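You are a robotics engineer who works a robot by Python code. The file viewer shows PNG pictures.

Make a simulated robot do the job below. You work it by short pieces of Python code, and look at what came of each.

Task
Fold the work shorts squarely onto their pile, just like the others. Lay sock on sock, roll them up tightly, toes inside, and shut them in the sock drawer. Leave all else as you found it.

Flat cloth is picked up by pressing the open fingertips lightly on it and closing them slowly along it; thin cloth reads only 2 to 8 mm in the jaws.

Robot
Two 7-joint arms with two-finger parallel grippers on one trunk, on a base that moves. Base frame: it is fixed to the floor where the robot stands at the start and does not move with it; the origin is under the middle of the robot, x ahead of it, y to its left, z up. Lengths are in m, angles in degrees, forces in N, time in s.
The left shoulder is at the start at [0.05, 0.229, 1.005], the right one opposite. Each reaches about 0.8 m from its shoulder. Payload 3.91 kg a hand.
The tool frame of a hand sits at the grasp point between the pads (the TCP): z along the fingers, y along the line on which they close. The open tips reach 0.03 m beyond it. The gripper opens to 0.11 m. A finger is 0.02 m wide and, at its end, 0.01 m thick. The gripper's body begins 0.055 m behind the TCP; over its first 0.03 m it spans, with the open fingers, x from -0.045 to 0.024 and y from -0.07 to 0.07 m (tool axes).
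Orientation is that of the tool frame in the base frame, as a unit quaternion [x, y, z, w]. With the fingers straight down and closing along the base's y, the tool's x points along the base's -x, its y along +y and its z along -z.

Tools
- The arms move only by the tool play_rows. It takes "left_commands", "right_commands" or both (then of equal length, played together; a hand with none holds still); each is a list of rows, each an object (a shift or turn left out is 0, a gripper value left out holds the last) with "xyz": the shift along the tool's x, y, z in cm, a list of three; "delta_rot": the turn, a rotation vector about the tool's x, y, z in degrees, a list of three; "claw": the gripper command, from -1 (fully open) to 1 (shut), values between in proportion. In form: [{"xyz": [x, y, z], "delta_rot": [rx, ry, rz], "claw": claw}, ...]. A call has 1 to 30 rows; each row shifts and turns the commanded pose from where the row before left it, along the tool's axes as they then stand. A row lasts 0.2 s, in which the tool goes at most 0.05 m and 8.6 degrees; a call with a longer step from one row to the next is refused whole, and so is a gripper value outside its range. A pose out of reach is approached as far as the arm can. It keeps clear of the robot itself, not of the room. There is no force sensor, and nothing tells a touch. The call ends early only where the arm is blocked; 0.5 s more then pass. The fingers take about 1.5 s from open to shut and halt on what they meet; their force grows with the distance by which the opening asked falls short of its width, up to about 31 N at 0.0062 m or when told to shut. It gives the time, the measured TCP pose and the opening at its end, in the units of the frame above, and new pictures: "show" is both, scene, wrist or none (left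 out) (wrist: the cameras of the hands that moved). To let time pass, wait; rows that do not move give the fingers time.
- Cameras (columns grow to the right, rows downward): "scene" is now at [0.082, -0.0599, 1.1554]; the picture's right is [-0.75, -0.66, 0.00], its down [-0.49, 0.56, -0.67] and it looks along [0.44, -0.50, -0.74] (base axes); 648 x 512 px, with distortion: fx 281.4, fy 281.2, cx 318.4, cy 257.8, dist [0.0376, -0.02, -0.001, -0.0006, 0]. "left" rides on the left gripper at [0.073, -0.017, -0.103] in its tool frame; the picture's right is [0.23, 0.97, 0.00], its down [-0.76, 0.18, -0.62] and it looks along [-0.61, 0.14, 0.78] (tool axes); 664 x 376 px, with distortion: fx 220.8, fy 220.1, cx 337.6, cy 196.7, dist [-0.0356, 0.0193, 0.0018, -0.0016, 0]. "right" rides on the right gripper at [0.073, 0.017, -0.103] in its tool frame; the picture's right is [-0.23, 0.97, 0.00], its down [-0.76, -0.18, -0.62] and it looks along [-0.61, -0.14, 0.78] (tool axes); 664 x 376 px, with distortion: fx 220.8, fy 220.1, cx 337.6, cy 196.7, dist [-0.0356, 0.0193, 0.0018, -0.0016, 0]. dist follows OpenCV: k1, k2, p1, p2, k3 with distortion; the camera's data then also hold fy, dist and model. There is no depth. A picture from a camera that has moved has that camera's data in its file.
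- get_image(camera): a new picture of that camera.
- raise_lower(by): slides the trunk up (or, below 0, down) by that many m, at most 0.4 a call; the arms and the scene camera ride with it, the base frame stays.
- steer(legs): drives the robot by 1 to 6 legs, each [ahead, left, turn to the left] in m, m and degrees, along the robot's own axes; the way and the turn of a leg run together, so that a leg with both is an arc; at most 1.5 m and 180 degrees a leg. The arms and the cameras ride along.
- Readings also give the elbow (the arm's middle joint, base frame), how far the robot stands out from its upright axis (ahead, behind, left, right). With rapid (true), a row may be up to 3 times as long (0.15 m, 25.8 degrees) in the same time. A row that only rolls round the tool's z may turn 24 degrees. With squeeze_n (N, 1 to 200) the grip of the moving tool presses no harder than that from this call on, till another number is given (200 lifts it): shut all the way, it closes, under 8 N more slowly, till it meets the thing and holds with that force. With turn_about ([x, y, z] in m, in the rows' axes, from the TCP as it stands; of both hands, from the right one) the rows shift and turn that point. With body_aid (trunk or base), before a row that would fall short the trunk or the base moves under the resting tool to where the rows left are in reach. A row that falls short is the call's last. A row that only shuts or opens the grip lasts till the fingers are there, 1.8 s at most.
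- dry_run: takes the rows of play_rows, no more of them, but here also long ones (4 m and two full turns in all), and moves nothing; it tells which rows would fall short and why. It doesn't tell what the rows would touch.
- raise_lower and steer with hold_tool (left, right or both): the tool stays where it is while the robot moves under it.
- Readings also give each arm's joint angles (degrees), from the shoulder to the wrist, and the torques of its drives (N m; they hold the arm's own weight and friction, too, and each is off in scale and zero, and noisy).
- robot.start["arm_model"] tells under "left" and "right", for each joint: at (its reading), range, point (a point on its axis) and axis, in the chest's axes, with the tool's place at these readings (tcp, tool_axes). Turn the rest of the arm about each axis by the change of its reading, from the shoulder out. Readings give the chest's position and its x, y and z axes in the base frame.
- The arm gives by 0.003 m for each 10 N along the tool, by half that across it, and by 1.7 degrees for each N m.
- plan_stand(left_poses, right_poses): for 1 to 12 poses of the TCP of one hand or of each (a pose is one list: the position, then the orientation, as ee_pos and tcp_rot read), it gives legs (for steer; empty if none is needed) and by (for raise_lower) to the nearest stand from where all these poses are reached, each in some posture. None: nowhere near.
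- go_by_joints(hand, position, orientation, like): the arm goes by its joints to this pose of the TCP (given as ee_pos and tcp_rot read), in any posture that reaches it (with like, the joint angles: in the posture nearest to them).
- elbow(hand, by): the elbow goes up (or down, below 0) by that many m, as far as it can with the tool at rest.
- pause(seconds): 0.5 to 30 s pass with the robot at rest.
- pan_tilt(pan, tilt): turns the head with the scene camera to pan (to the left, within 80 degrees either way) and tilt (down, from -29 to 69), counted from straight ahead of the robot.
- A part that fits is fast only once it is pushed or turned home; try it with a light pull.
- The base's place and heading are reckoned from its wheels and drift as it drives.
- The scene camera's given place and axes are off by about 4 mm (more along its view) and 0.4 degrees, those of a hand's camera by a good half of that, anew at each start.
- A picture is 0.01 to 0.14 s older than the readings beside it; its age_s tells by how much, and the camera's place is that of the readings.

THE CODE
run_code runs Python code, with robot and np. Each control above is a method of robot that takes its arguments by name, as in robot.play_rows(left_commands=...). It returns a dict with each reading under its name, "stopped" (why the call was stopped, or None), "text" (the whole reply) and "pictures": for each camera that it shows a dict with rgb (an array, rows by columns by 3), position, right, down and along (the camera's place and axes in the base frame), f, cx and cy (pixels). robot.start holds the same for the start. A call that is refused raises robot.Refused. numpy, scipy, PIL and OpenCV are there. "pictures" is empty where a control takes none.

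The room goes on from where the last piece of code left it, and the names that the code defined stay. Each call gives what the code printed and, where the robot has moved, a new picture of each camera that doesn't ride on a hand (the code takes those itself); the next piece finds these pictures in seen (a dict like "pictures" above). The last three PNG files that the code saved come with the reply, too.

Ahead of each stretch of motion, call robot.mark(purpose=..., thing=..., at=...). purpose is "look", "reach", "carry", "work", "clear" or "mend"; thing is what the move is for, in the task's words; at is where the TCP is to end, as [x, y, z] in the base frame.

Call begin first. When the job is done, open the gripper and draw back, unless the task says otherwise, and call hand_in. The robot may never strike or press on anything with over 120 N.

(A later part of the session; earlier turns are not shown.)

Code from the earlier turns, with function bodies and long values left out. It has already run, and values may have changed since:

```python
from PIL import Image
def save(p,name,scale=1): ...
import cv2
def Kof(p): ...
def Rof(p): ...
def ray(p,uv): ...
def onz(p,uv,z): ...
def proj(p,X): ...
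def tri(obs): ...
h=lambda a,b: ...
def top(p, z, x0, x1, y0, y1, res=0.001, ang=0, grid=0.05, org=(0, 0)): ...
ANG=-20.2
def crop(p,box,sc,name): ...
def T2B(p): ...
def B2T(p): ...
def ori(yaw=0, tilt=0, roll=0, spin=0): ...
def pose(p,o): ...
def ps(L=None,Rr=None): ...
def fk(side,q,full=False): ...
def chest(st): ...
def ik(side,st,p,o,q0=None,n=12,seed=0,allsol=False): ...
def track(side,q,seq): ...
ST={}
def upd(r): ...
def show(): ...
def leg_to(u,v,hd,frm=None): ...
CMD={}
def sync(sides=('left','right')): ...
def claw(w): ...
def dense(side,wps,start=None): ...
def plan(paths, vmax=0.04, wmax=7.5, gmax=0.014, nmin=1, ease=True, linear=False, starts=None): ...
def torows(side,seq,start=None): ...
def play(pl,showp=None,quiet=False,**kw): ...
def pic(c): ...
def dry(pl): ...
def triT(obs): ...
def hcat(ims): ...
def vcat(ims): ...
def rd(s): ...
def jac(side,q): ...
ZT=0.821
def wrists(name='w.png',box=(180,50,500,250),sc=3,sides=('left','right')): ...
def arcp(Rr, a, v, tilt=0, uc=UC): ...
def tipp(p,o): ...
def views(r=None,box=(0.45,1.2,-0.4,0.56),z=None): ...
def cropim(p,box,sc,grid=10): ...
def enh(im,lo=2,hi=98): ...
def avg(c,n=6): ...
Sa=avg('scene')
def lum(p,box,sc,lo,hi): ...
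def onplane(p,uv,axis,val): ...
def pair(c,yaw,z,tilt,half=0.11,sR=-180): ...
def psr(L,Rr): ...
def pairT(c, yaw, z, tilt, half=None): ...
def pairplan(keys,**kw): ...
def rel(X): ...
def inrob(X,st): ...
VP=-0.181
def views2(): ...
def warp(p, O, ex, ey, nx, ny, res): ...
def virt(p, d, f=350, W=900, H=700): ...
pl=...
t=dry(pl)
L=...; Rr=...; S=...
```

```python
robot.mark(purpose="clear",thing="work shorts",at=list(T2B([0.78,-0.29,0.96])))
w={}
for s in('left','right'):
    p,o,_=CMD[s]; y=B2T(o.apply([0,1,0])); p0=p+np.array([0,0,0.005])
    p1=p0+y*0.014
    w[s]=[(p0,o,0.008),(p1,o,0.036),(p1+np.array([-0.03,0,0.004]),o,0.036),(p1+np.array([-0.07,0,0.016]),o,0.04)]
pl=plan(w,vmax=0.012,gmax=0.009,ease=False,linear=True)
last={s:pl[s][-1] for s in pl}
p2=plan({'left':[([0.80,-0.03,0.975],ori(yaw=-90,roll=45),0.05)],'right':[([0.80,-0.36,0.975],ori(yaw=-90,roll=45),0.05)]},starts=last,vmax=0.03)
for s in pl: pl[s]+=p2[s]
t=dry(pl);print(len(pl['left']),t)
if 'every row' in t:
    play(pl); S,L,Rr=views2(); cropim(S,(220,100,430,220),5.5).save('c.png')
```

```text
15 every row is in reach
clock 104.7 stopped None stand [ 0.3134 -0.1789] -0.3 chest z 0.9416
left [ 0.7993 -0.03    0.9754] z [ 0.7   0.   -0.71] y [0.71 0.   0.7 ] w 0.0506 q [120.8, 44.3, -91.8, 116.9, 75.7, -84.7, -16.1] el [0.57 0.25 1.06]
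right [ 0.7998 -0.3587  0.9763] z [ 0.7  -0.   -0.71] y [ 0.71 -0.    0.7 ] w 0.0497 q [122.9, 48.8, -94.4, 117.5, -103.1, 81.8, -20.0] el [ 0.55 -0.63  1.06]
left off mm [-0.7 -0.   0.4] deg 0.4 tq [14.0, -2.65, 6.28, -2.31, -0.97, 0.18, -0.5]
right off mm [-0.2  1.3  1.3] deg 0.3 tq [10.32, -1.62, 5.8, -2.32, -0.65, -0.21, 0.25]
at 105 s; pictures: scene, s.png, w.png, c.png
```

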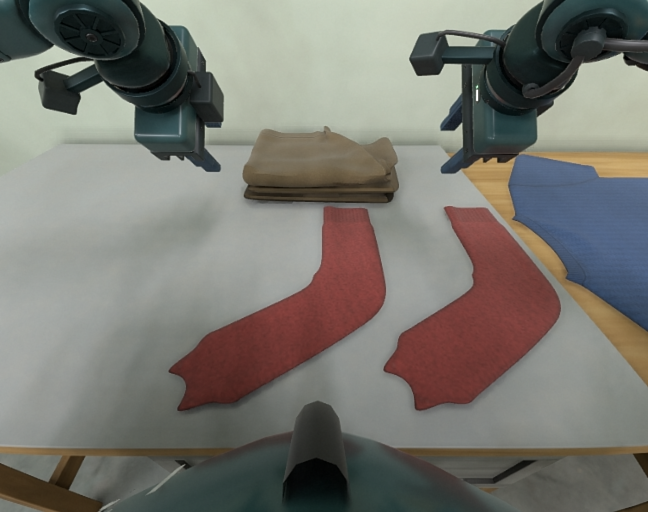

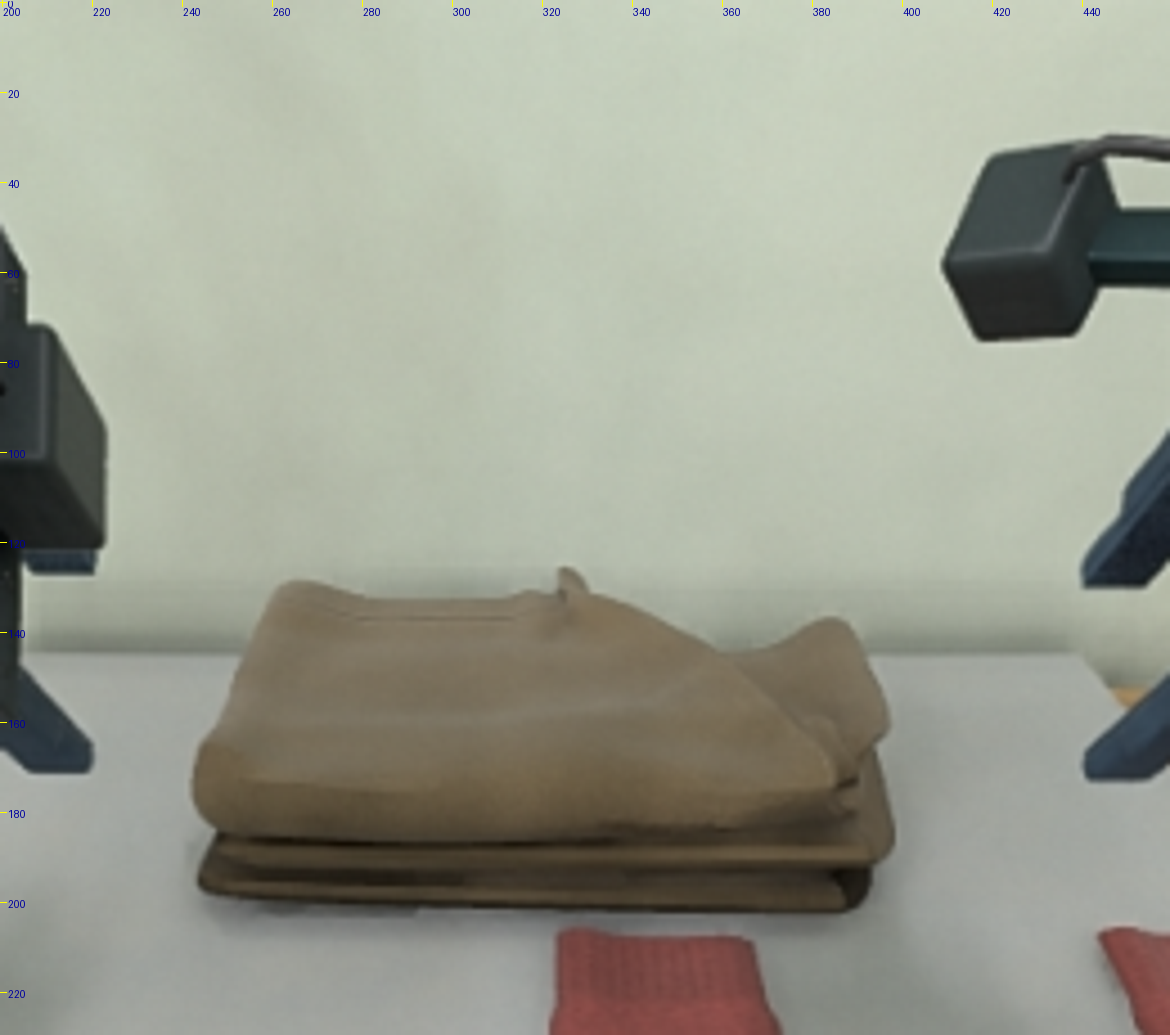

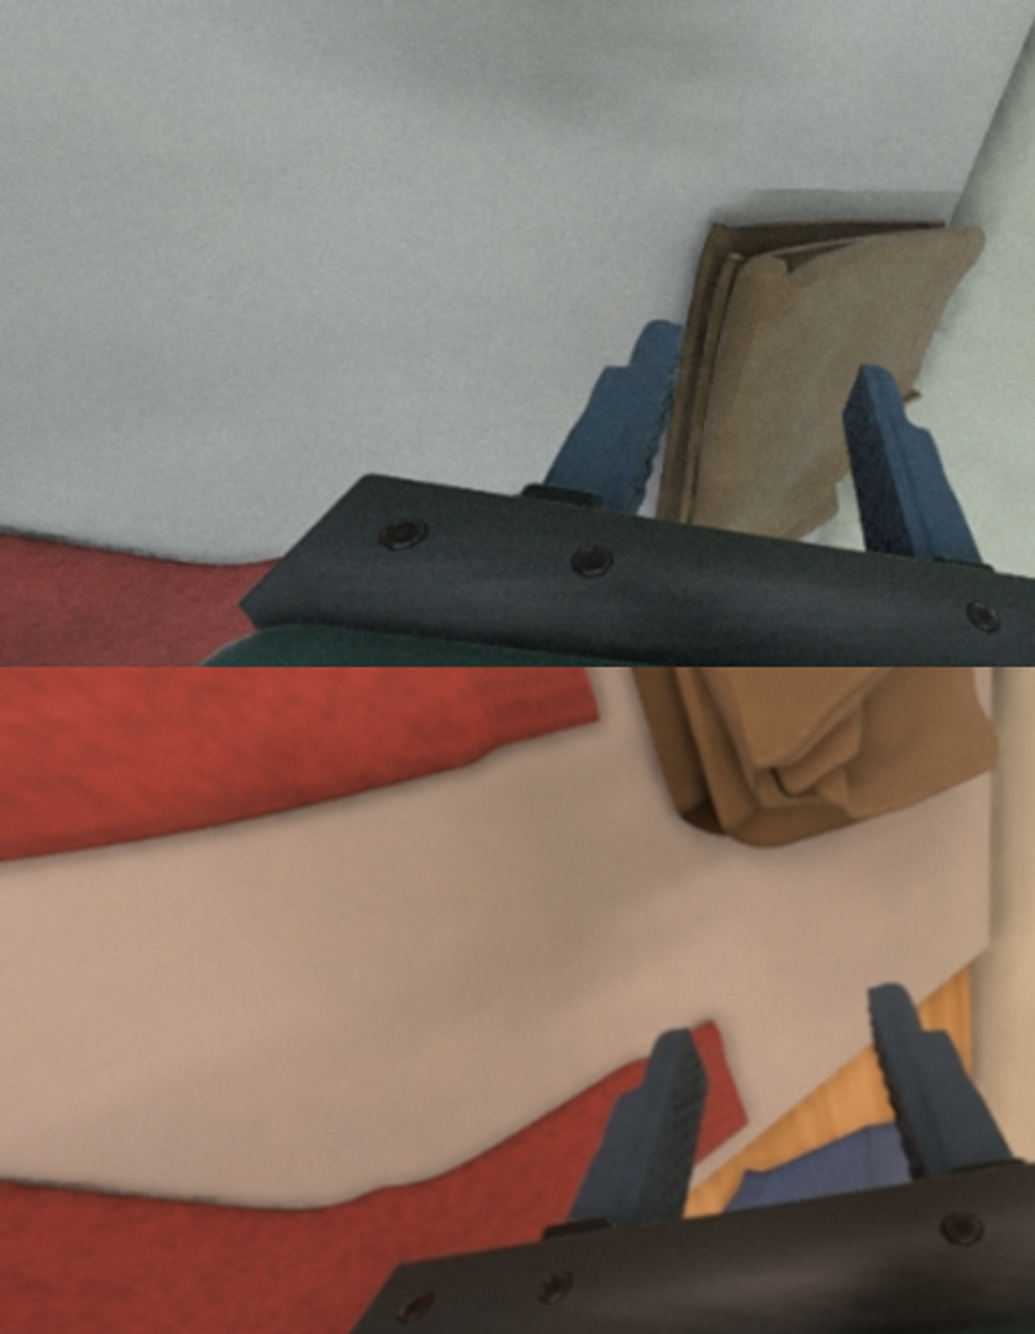

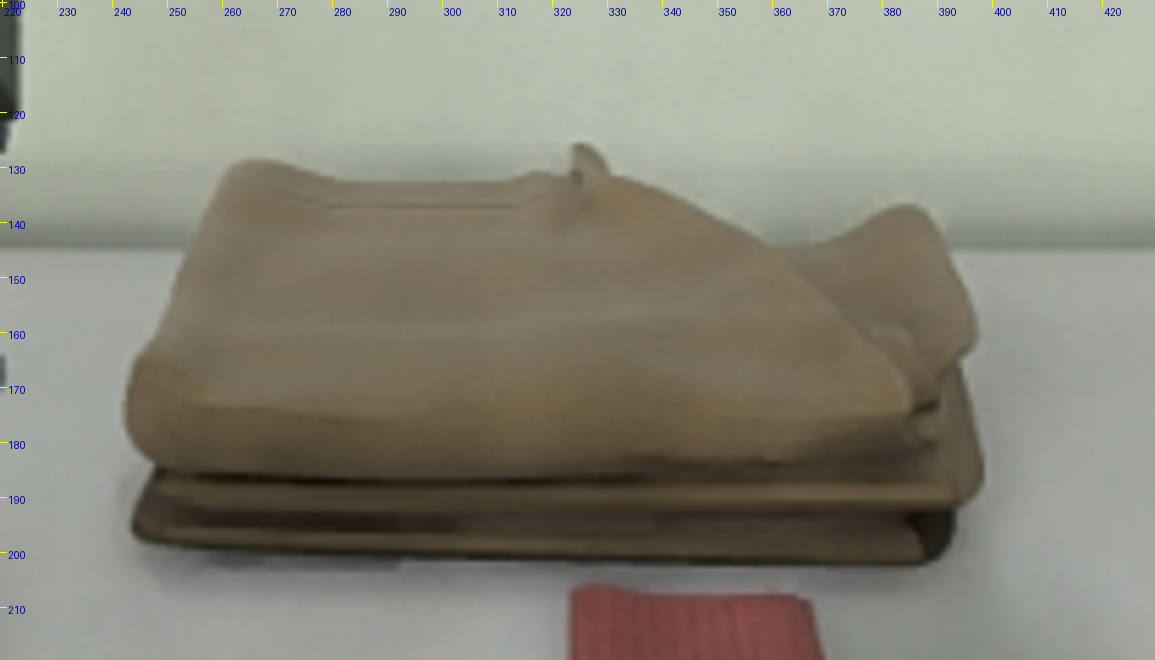

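```python
robot.mark(purpose="reach",thing="socks",at=list(T2B([0.84,-0.45,0.86])))
r=upd(robot.steer(legs=[leg_to(0.222,-0.11,6)],hold_tool='both')); show()
if not r['stopped']:
    r=upd(robot.raise_lower(by=0.19,hold_tool='both')); show()
    r=upd(robot.pan_tilt(pan=-18,tilt=47))
sync()
S=avg('scene',4); L=pic('left'); Rr=pic('right'); save(S,'s.png',2)
top(S,ZT+0.003,0.47,0.95,-0.55,0.05,res=0.0005,ang=ANG,grid=0.02).save('t.png')
hcat([top(S,0.875,0.85,1.22,-0.38,0.03,res=0.0006,ang=ANG,grid=0.02),top(Sa,0.848,0.85,1.22,-0.38,0.03,res=0.0006,ang=ANG,grid=0.02)]).save('c.png')
```

```text
clock 107.7 stopped None stand [ 0.2235 -0.1138] 6.1 chest z 0.9413
left [ 0.8001 -0.029   0.9756] z [ 0.71  0.01 -0.71] y [0.71 0.01 0.71] w 0.0506 q [115.6, 17.4, -93.5, 85.3, 73.6, -75.9, -24.2] el [0.51 0.22 1.07]
right [ 0.8011 -0.3582  0.976 ] z [ 0.7   0.   -0.71] y [0.71 0.   0.7 ] w 0.0497 q [120.6, 59.8, -97.2, 103.9, -104.9, 76.0, -38.8] el [ 0.47 -0.57  1.03]
clock 111.2 stopped None stand [ 0.2234 -0.1138] 6.1 chest z 1.1316
left [ 0.8001 -0.0285  0.9751] z [ 0.71  0.01 -0.71] y [0.71 0.   0.71] w 0.0506 q [99.3, 18.3, -105.6, 94.0, 52.1, -65.5, -6.4] el [0.54 0.23 1.18]
right [ 0.801  -0.3583  0.9756] z [ 0.71  0.   -0.71] y [0.71 0.   0.71] w 0.0497 q [101.2, 64.1, -107.6, 112.7, -130.1, 58.6, -21.1] el [ 0.48 -0.59  1.16]
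at 112 s; pictures: scene, s.png, t.png, c.png
```

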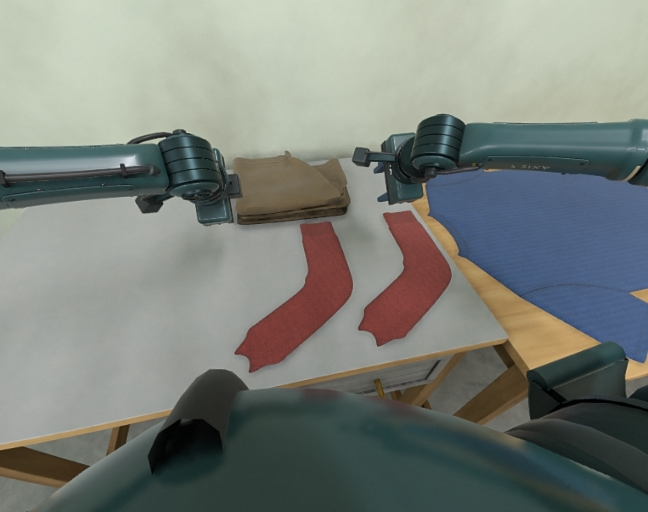

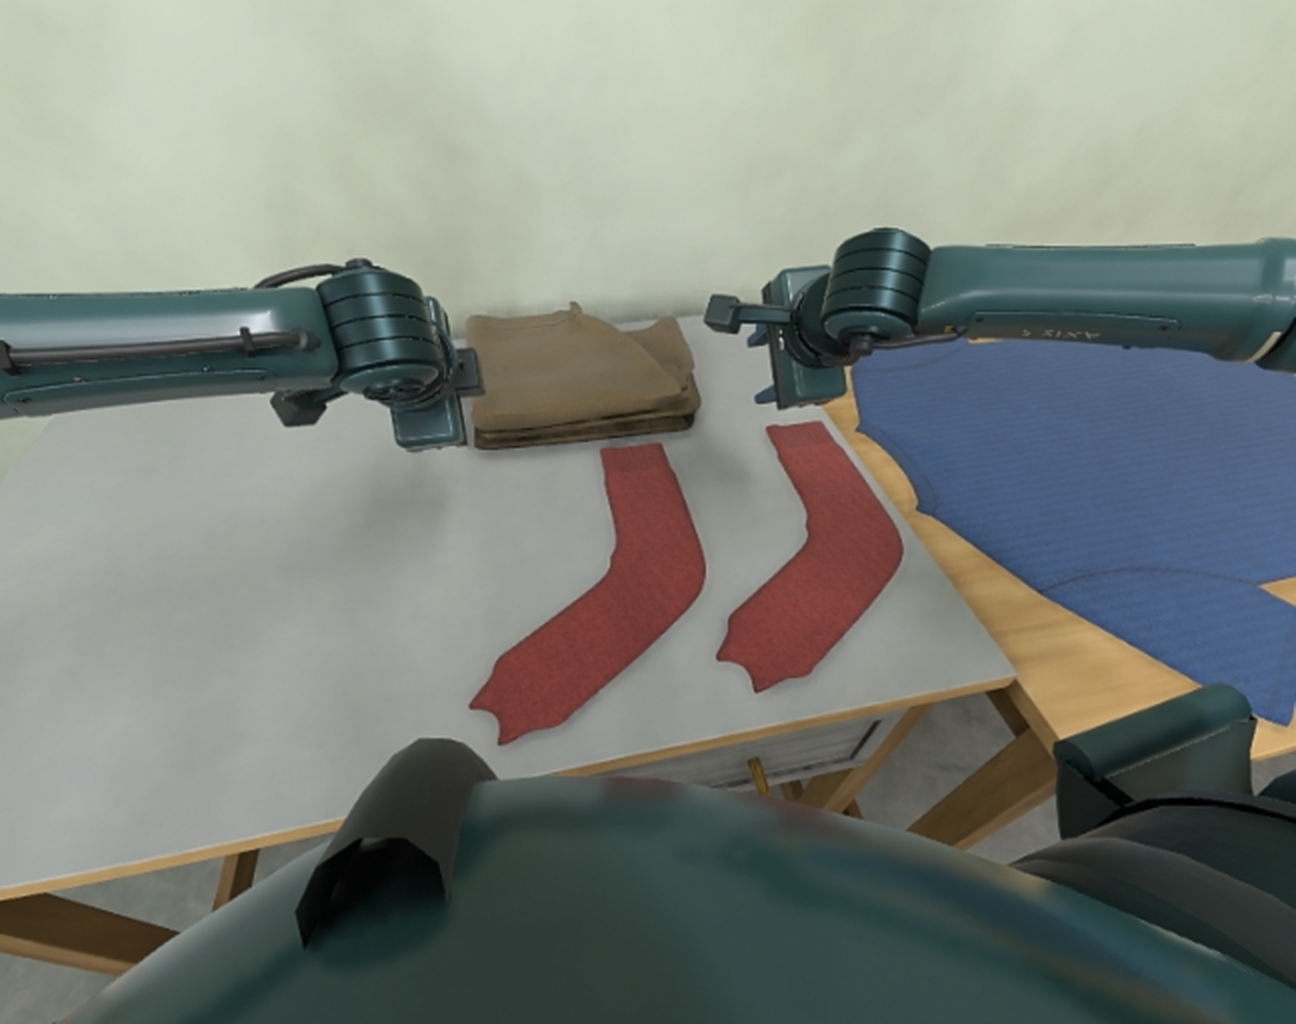

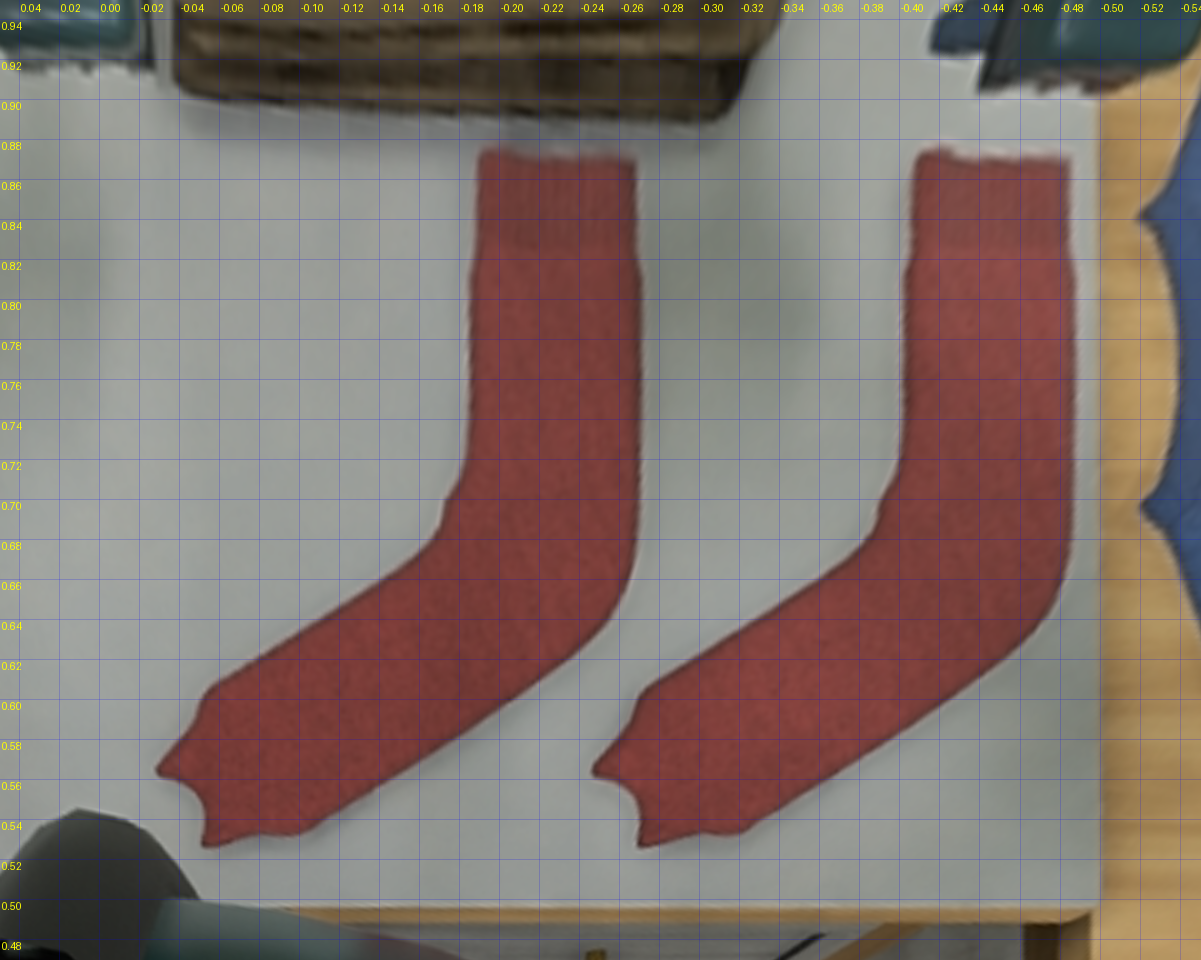

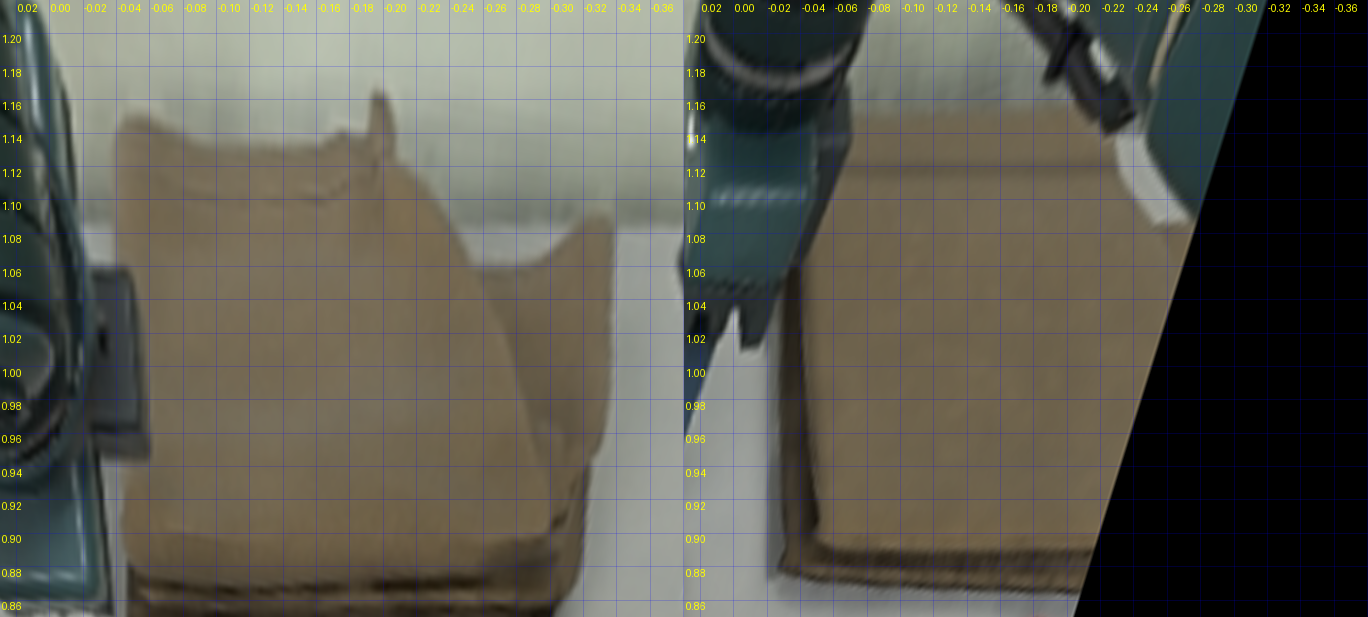

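```python
sF=np.array([0.53,-0.848,0]); 
toeB=np.array([0.583,-0.303,0]); cufB=np.array([0.834,-0.447,0])
Z=lambda p,z:np.array([p[0],p[1],z])
pl=plan({'left':[([0.68,-0.15,0.965],ori(spin=-25,tilt=15),0.055),(Z(toeB,0.92),ori(spin=25),0.055),(Z(toeB,0.875),ori(spin=32),0.055)],
         'right':[([0.82,-0.42,0.95],ori(spin=-90,tilt=15),0.055),(Z(cufB,0.91),ori(spin=-90),0.055),(Z(cufB,0.875),ori(spin=-90),0.055)]},vmax=0.035)
t=dry(pl);print(len(pl['left']),t)
if 'every row' in t:
    robot.mark(purpose="reach",thing="socks",at=list(T2B(Z(cufB,0.855))))
    play(pl); S,L,Rr=views(box=(0.47,0.95,-0.55,0.05))
    hcat([top(L,0.825,0.48,0.72,-0.45,-0.2,res=0.0005,ang=ANG,grid=0.02),top(Rr,0.825,0.72,0.96,-0.55,-0.3,res=0.0005,ang=ANG,grid=0.02)]).save('t.png')
```

```text
18 left hand would fall short: row 15, 16 (row 15: joint 2 at its end (1 is at the shoulder); short by 0.013 m and 4.0 degrees; no clear posture reaches the last pose from here; it does with the base -0.071 m ahead and -0.071 to the left; it does with the tool turned by [-15.0, -3.0, 0.0] degrees about the base axes; with body_aid the robot looks for a place from which the rows are in reach)
at 112 s; pictures: scene
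```

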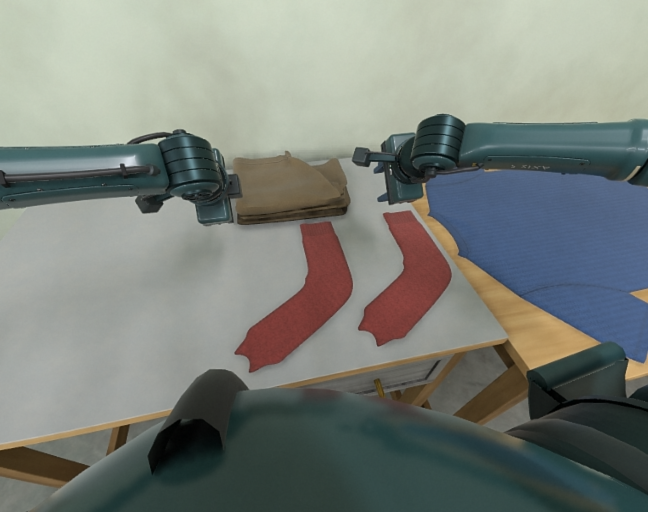

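```python
qL=np.array(ST['left_joint angles']);qR=np.array(ST['right_joint angles'])
Ds=(0.222,-0.175,3,1.132)
track('left',qL,[(Ds,[0.68,-0.2,0.965],ori(spin=-25)),(Ds,Z(toeB,0.853),ori(spin=32)),(Ds,Z(toeB,1.0),ori(spin=32)),(Ds,Z(toeB,0.86)+[0,0.218,0],ori(spin=32))])
q=track('right',qR,[(Ds,Z(cufB,0.853),ori(spin=-90)),(Ds,Z(cufB,1.0),ori(spin=-90)),(Ds,Z(cufB,0.86)+[0,0.218,0],ori(spin=-90))])
robot.mark(purpose="reach",thing="socks",at=list(T2B(Z(cufB,0.855))))
r=upd(robot.steer(legs=[leg_to(*Ds[:3])])); show(); sync()
pl=plan({'left':[([0.68,-0.2,0.965],ori(spin=-25,tilt=15),0.055),(Z(toeB,0.92),ori(spin=25),0.055),(Z(toeB,0.875),ori(spin=32),0.055)],
         'right':[([0.82,-0.445,0.95],ori(spin=-90,tilt=15),0.055),(Z(cufB,0.91),ori(spin=-90),0.055),(Z(cufB,0.875),ori(spin=-90),0.055)]},vmax=0.035)
t=dry(pl);print(len(pl['left']),t)
if 'every row' in t and not r['stopped']:
    play(pl); S,L,Rr=views(box=(0.47,0.95,-0.55,0.05))
    hcat([top(L,0.825,0.48,0.72,-0.45,-0.2,res=0.0005,ang=ANG,grid=0.02),top(Rr,0.825,0.72,0.96,-0.55,-0.3,res=0.0005,ang=ANG,grid=0.02)]).save('t.png')
```

```text
left [ 0.68 -0.2   0.96] err 0.0 [ 102.    4. -101.   80.  103.  -82.   46.] [0.56 0.08 1.19]
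left [ 0.58 -0.3   0.85] err 0.0 [ 79. -11. -95.  81.  80. -85. 121.] [ 0.56 -0.    1.07]
left [ 0.58 -0.3   1.  ] err 0.0 [105. -10. -94.  82. 105. -86. 120.] [ 0.56 -0.    1.21]
left [ 0.58 -0.08  0.86] err 0.0 [  87.   29. -103.  115.   82.  -78.  116.] [0.53 0.2  1.11]
right [ 0.83 -0.45  0.85] err 0.0 [ 83.  35. -96.  55. -89.  79. -66.] [ 0.56 -0.55  1.1 ]
right [ 0.83 -0.45  1.  ] err 0.0 [ 104.   35. -107.   57.  -75.   89.  -67.] [ 0.55 -0.55  1.19]
right [ 0.83 -0.23  0.86] err 0.0 [  85.    7. -100.   43.  -85.   79.  -51.] [ 0.59 -0.4   1.1 ]
clock 113.5 stopped None stand [ 0.2199 -0.1712] 3.0 chest z 1.1317
left [ 0.8017 -0.1261  0.9761] z [ 0.7  -0.03 -0.71] y [ 0.71 -0.04  0.71] w 0.0506 q [99.3, 18.2, -105.5, 94.0, 52.1, -65.6, -6.4] el [0.55 0.15 1.18]
right [ 0.784  -0.4548  0.9752] z [ 0.71 -0.03 -0.71] y [ 0.71 -0.04  0.71] w 0.0497 q [101.2, 64.2, -107.6, 112.7, -130.0, 58.5, -21.2] el [ 0.45 -0.66  1.16]
18 every row is in reach
clock 117.5 stopped None stand [ 0.22   -0.1714] 3.0 chest z 1.1306
left [ 0.5834 -0.3016  0.8752] z [ 0.   -0.01 -1.  ] y [-0.53  0.85 -0.01] w 0.0545 q [78.0, -9.9, -90.1, 81.9, 77.9, -89.9, 121.1] el [ 0.56 -0.    1.07]
right [ 0.8347 -0.4457  0.8755] z [ 0. -0. -1.] y [1. 0. 0.] w 0.0545 q [90.7, 34.2, -106.2, 56.0, -80.8, 77.4, -66.5] el [ 0.56 -0.54  1.13]
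left off mm [0.4 1.4 0.2] deg 0.5 tq [14.88, -3.12, 6.64, 2.5, -0.29, 0.18, -0.4]
right off mm [0.7 1.3 0.5] deg 0.4 tq [16.09, 0.44, 4.79, -0.97, -0.07, -0.08, 0.14]
at 117 s; pictures: scene, s.png, w.png, t.png
```

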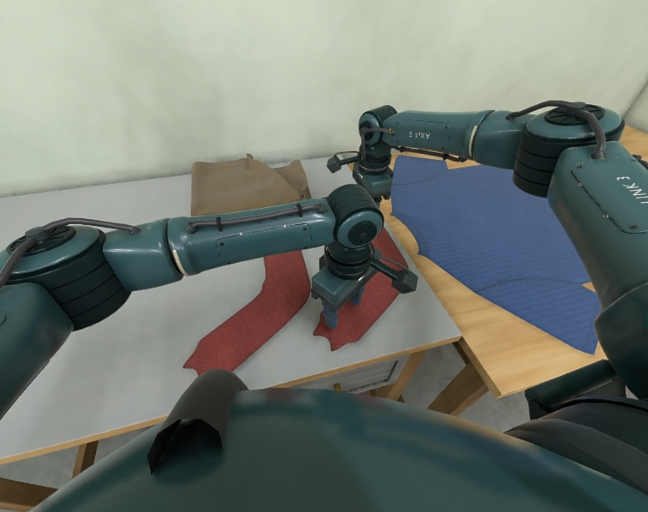

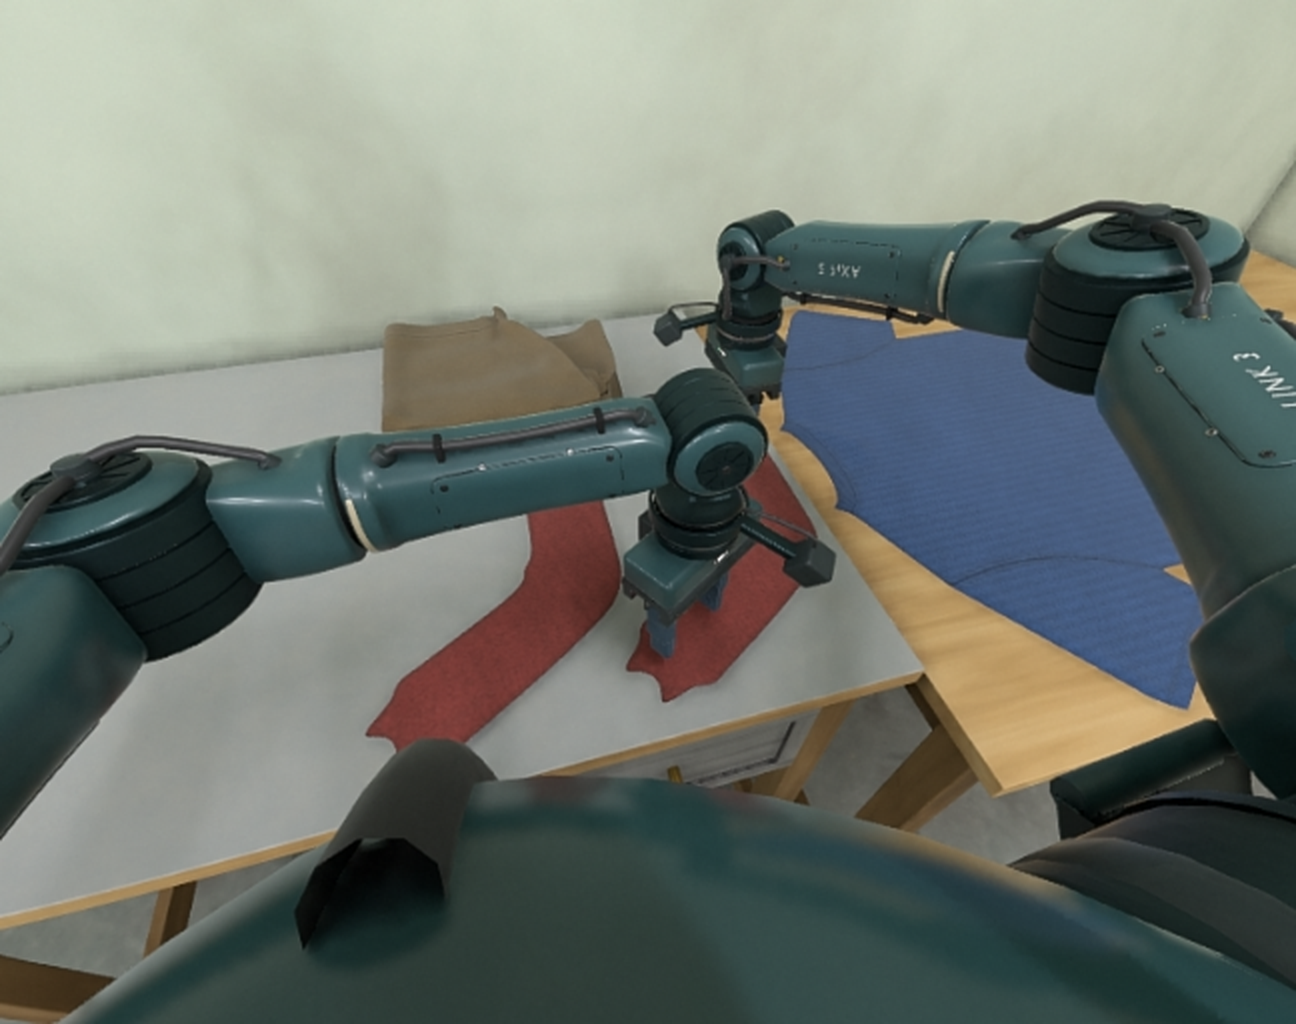

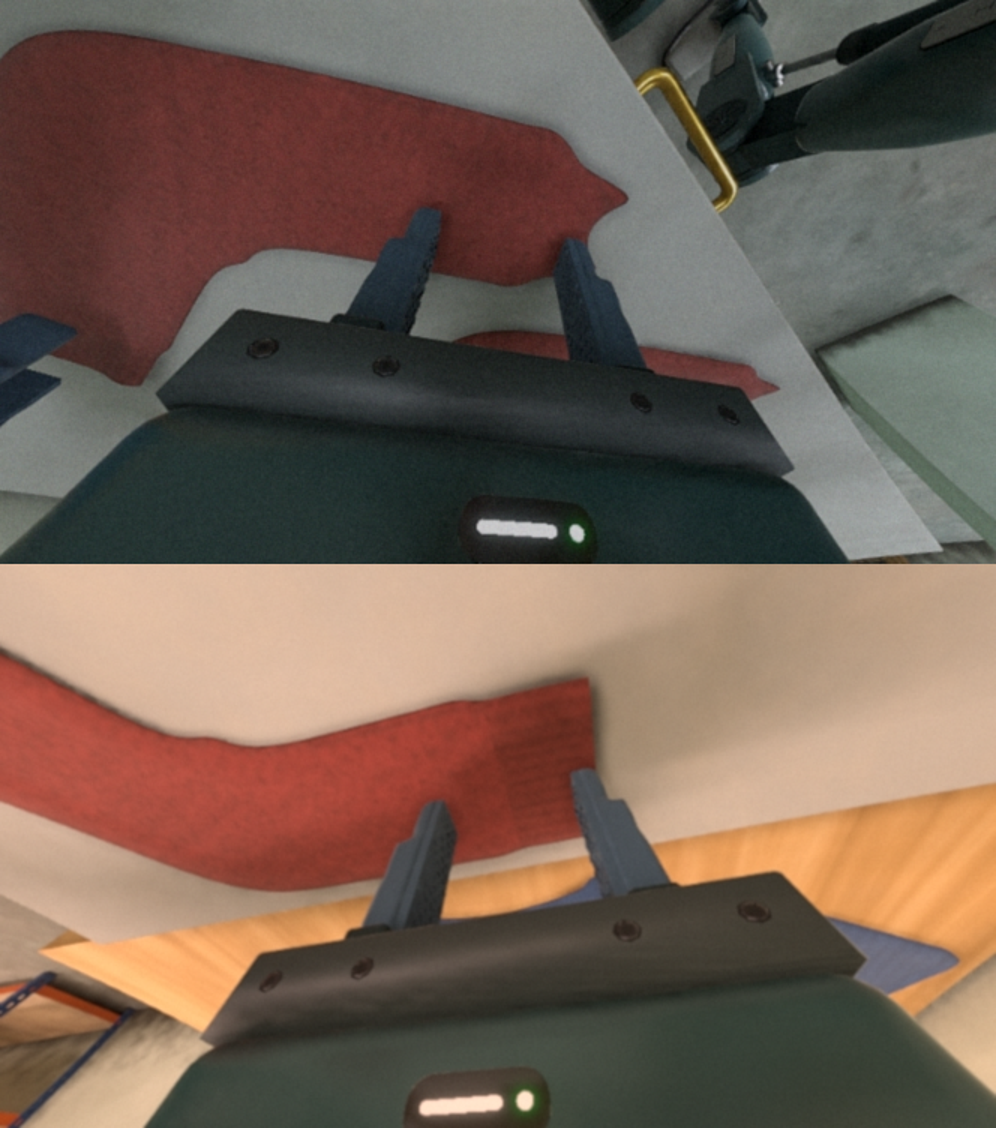

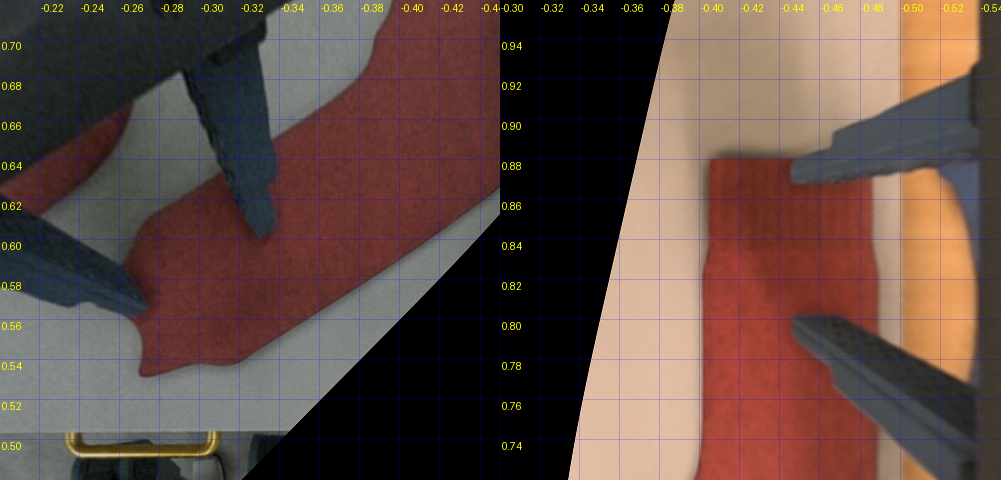

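```python
robot.mark(purpose="work",thing="socks",at=list(T2B(Z(cufB,0.853))))
toeB=np.array([0.585,-0.302,0]); cufB=np.array([0.837,-0.446,0])
play(plan({'left':[(Z(toeB,0.850),)],'right':[(Z(cufB,0.853),)]},vmax=0.01))
zl=B2T(ST['left_ee_pos'])[2]; zr=B2T(ST['right_ee_pos'])[2]
tL=Z(toeB,zl-0.004); tR=Z(cufB,zr-0.004); uu=np.array([1.,0,0])
pl=plan({'left':[(tL,None,0.052),(tL+0.021*sF,None,0.006),(None,None,0.0)],'right':[(tR,None,0.052),(tR-0.021*uu,None,0.006),(None,None,0.0)]},gmax=0.0055,ease=False,linear=True)
for s in pl: pl[s]+= [pl[s][-1]]
play(pl); S,L,Rr=views(box=(0.47,0.95,-0.55,0.05))
```

```text
clock 118.4 stopped None stand [ 0.22   -0.1714] 3.0 chest z 1.131
left [ 0.5851 -0.3006  0.852 ] z [ 0.   -0.01 -1.  ] y [-0.53  0.85 -0.01] w 0.0544 q [75.7, -9.9, -91.9, 80.5, 75.9, -87.8, 119.9] el [ 0.56 -0.    1.06]
right [ 0.8369 -0.4446  0.8568] z [ 0. -0. -1.] y [1. 0. 0.] w 0.0544 q [88.4, 32.9, -106.1, 53.7, -81.1, 75.4, -67.4] el [ 0.56 -0.54  1.12]
left off mm [0.1 1.4 2. ] deg 0.6 tq [14.45, -4.49, 5.82, 2.44, -0.12, 0.13, -0.29]
right off mm [-0.1  1.4  3.8] deg 0.4 tq [13.37, 0.99, 3.4, -0.07, 0.11, -0.16, 0.22]
clock 125.9 stopped None stand [ 0.22   -0.1714] 3.0 chest z 1.1309
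left [ 0.5959 -0.3189  0.8513] z [ 0.01 -0.   -1.  ] y [-0.53  0.85 -0.  ] w 0.005 q [75.7, -14.0, -91.6, 73.5, 75.9, -87.8, 117.1] el [ 0.55 -0.02  1.06]
right [ 0.8166 -0.4442  0.8566] z [ 0.01 -0.   -1.  ] y [1.   0.   0.01] w 0.0049 q [89.5, 37.5, -106.7, 62.9, -82.7, 74.3, -62.7] el [ 0.55 -0.56  1.12]
left off mm [-0.3  0.9  3.3] deg 0.4 tq [12.11, -4.05, 4.62, 1.88, -0.21, 0.38, -0.31]
right off mm [0.6 1.8 3.8] deg 0.5 tq [12.76, 1.14, 3.34, -0.37, 0.1, 0.34, 0.18]
at 126 s; pictures: scene, s.png, w.png, t.png
```

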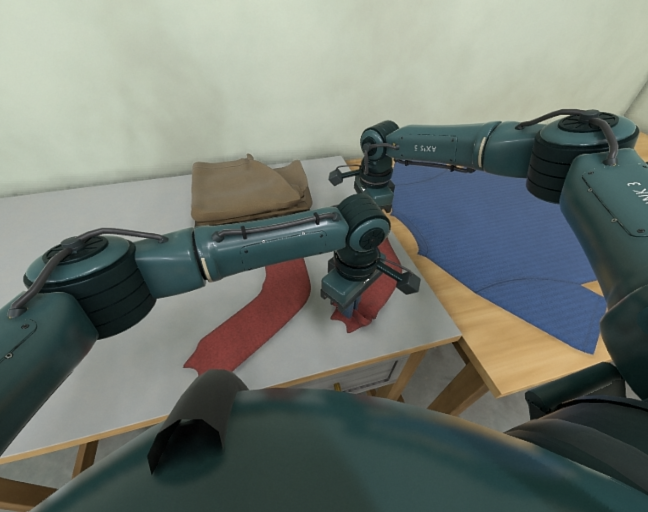

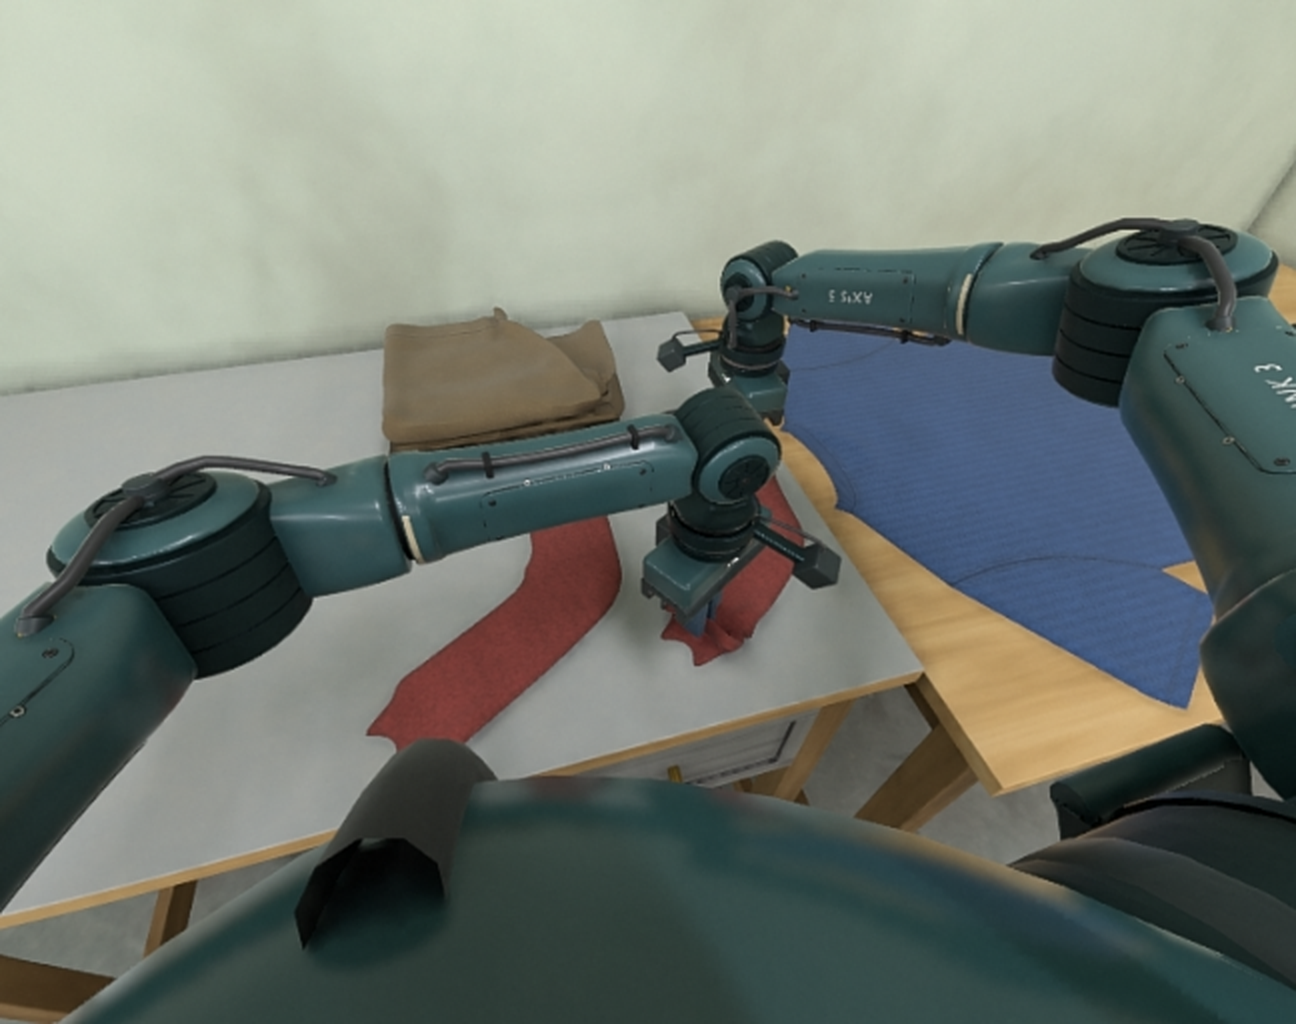

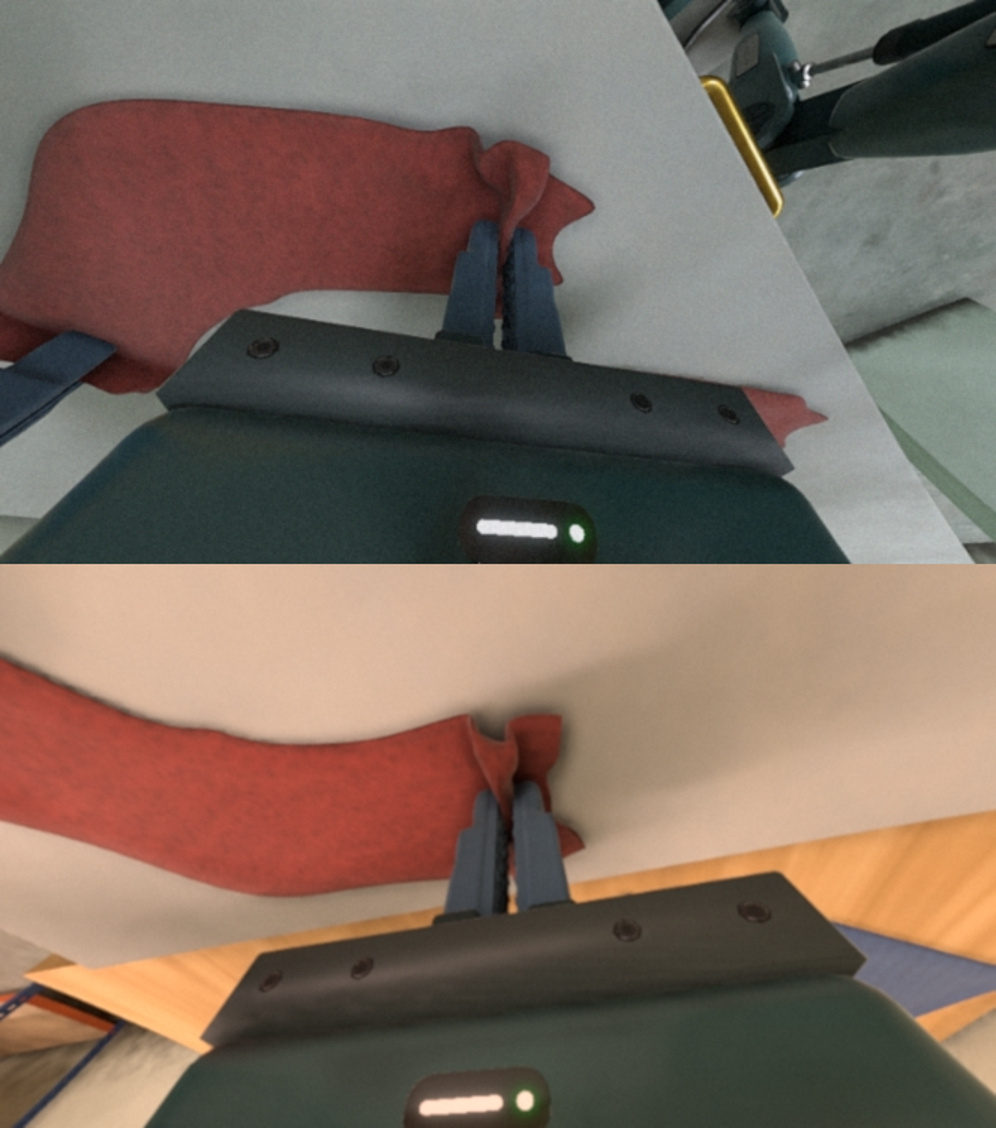

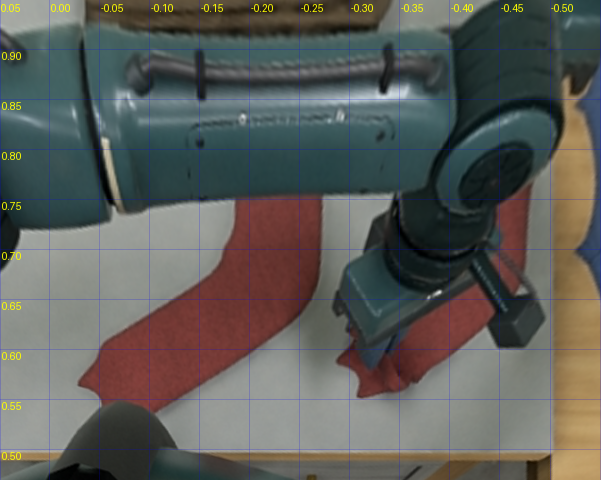

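```python
gL=np.array([0.596,-0.3195,0.852]); gR=np.array([0.8166,-0.4455,0.8565]); sh=np.array([0,0.218,0]); nH=np.array([-0.495,-0.869,0]); up=np.array([0,0,1.])
def both(offs): return {'left':[(gL+o,) for o in offs],'right':[(gR+o,) for o in offs]}
pl=plan(both([0.04*up+0.005*nH,0.115*up+0.03*nH+0.15*sh,0.13*up+0.06*nH+0.6*sh,0.125*up+0.075*nH+sh]),vmax=0.022)
t=dry(pl);print(len(pl['left']),t)
if 'every row' in t:
    robot.mark(purpose="carry",thing="socks",at=list(T2B(gR+sh)))
    play(pl); S,L,Rr=views(box=(0.47,0.95,-0.55,0.05))
```

```text
14 every row is in reach
clock 130.1 stopped None stand [ 0.22   -0.1714] 3.0 chest z 1.1299
left [ 0.5589 -0.1655  0.9766] z [-0. -0. -1.] y [-0.53  0.85 -0.  ] w 0.005 q [87.9, 14.8, -81.1, 111.8, 91.3, -98.3, 126.2] el [0.56 0.13 1.12]
right [ 0.7796 -0.2913  0.9819] z [-0. -0. -1.] y [ 1.  0. -0.] w 0.0049 q [102.3, 26.2, -102.6, 74.0, -77.4, 86.6, -41.0] el [ 0.57 -0.5   1.19]
left off mm [ 0.   1.2 -0.4] deg 0.3 tq [15.64, -2.85, 6.77, 0.81, -0.08, 0.08, -0.38]
right off mm [0.2 1.4 0.4] deg 0.4 tq [15.47, 1.08, 5.72, -1.14, 0.0, -0.05, 0.14]
at 130 s; pictures: scene, s.png, w.png, t.png
```

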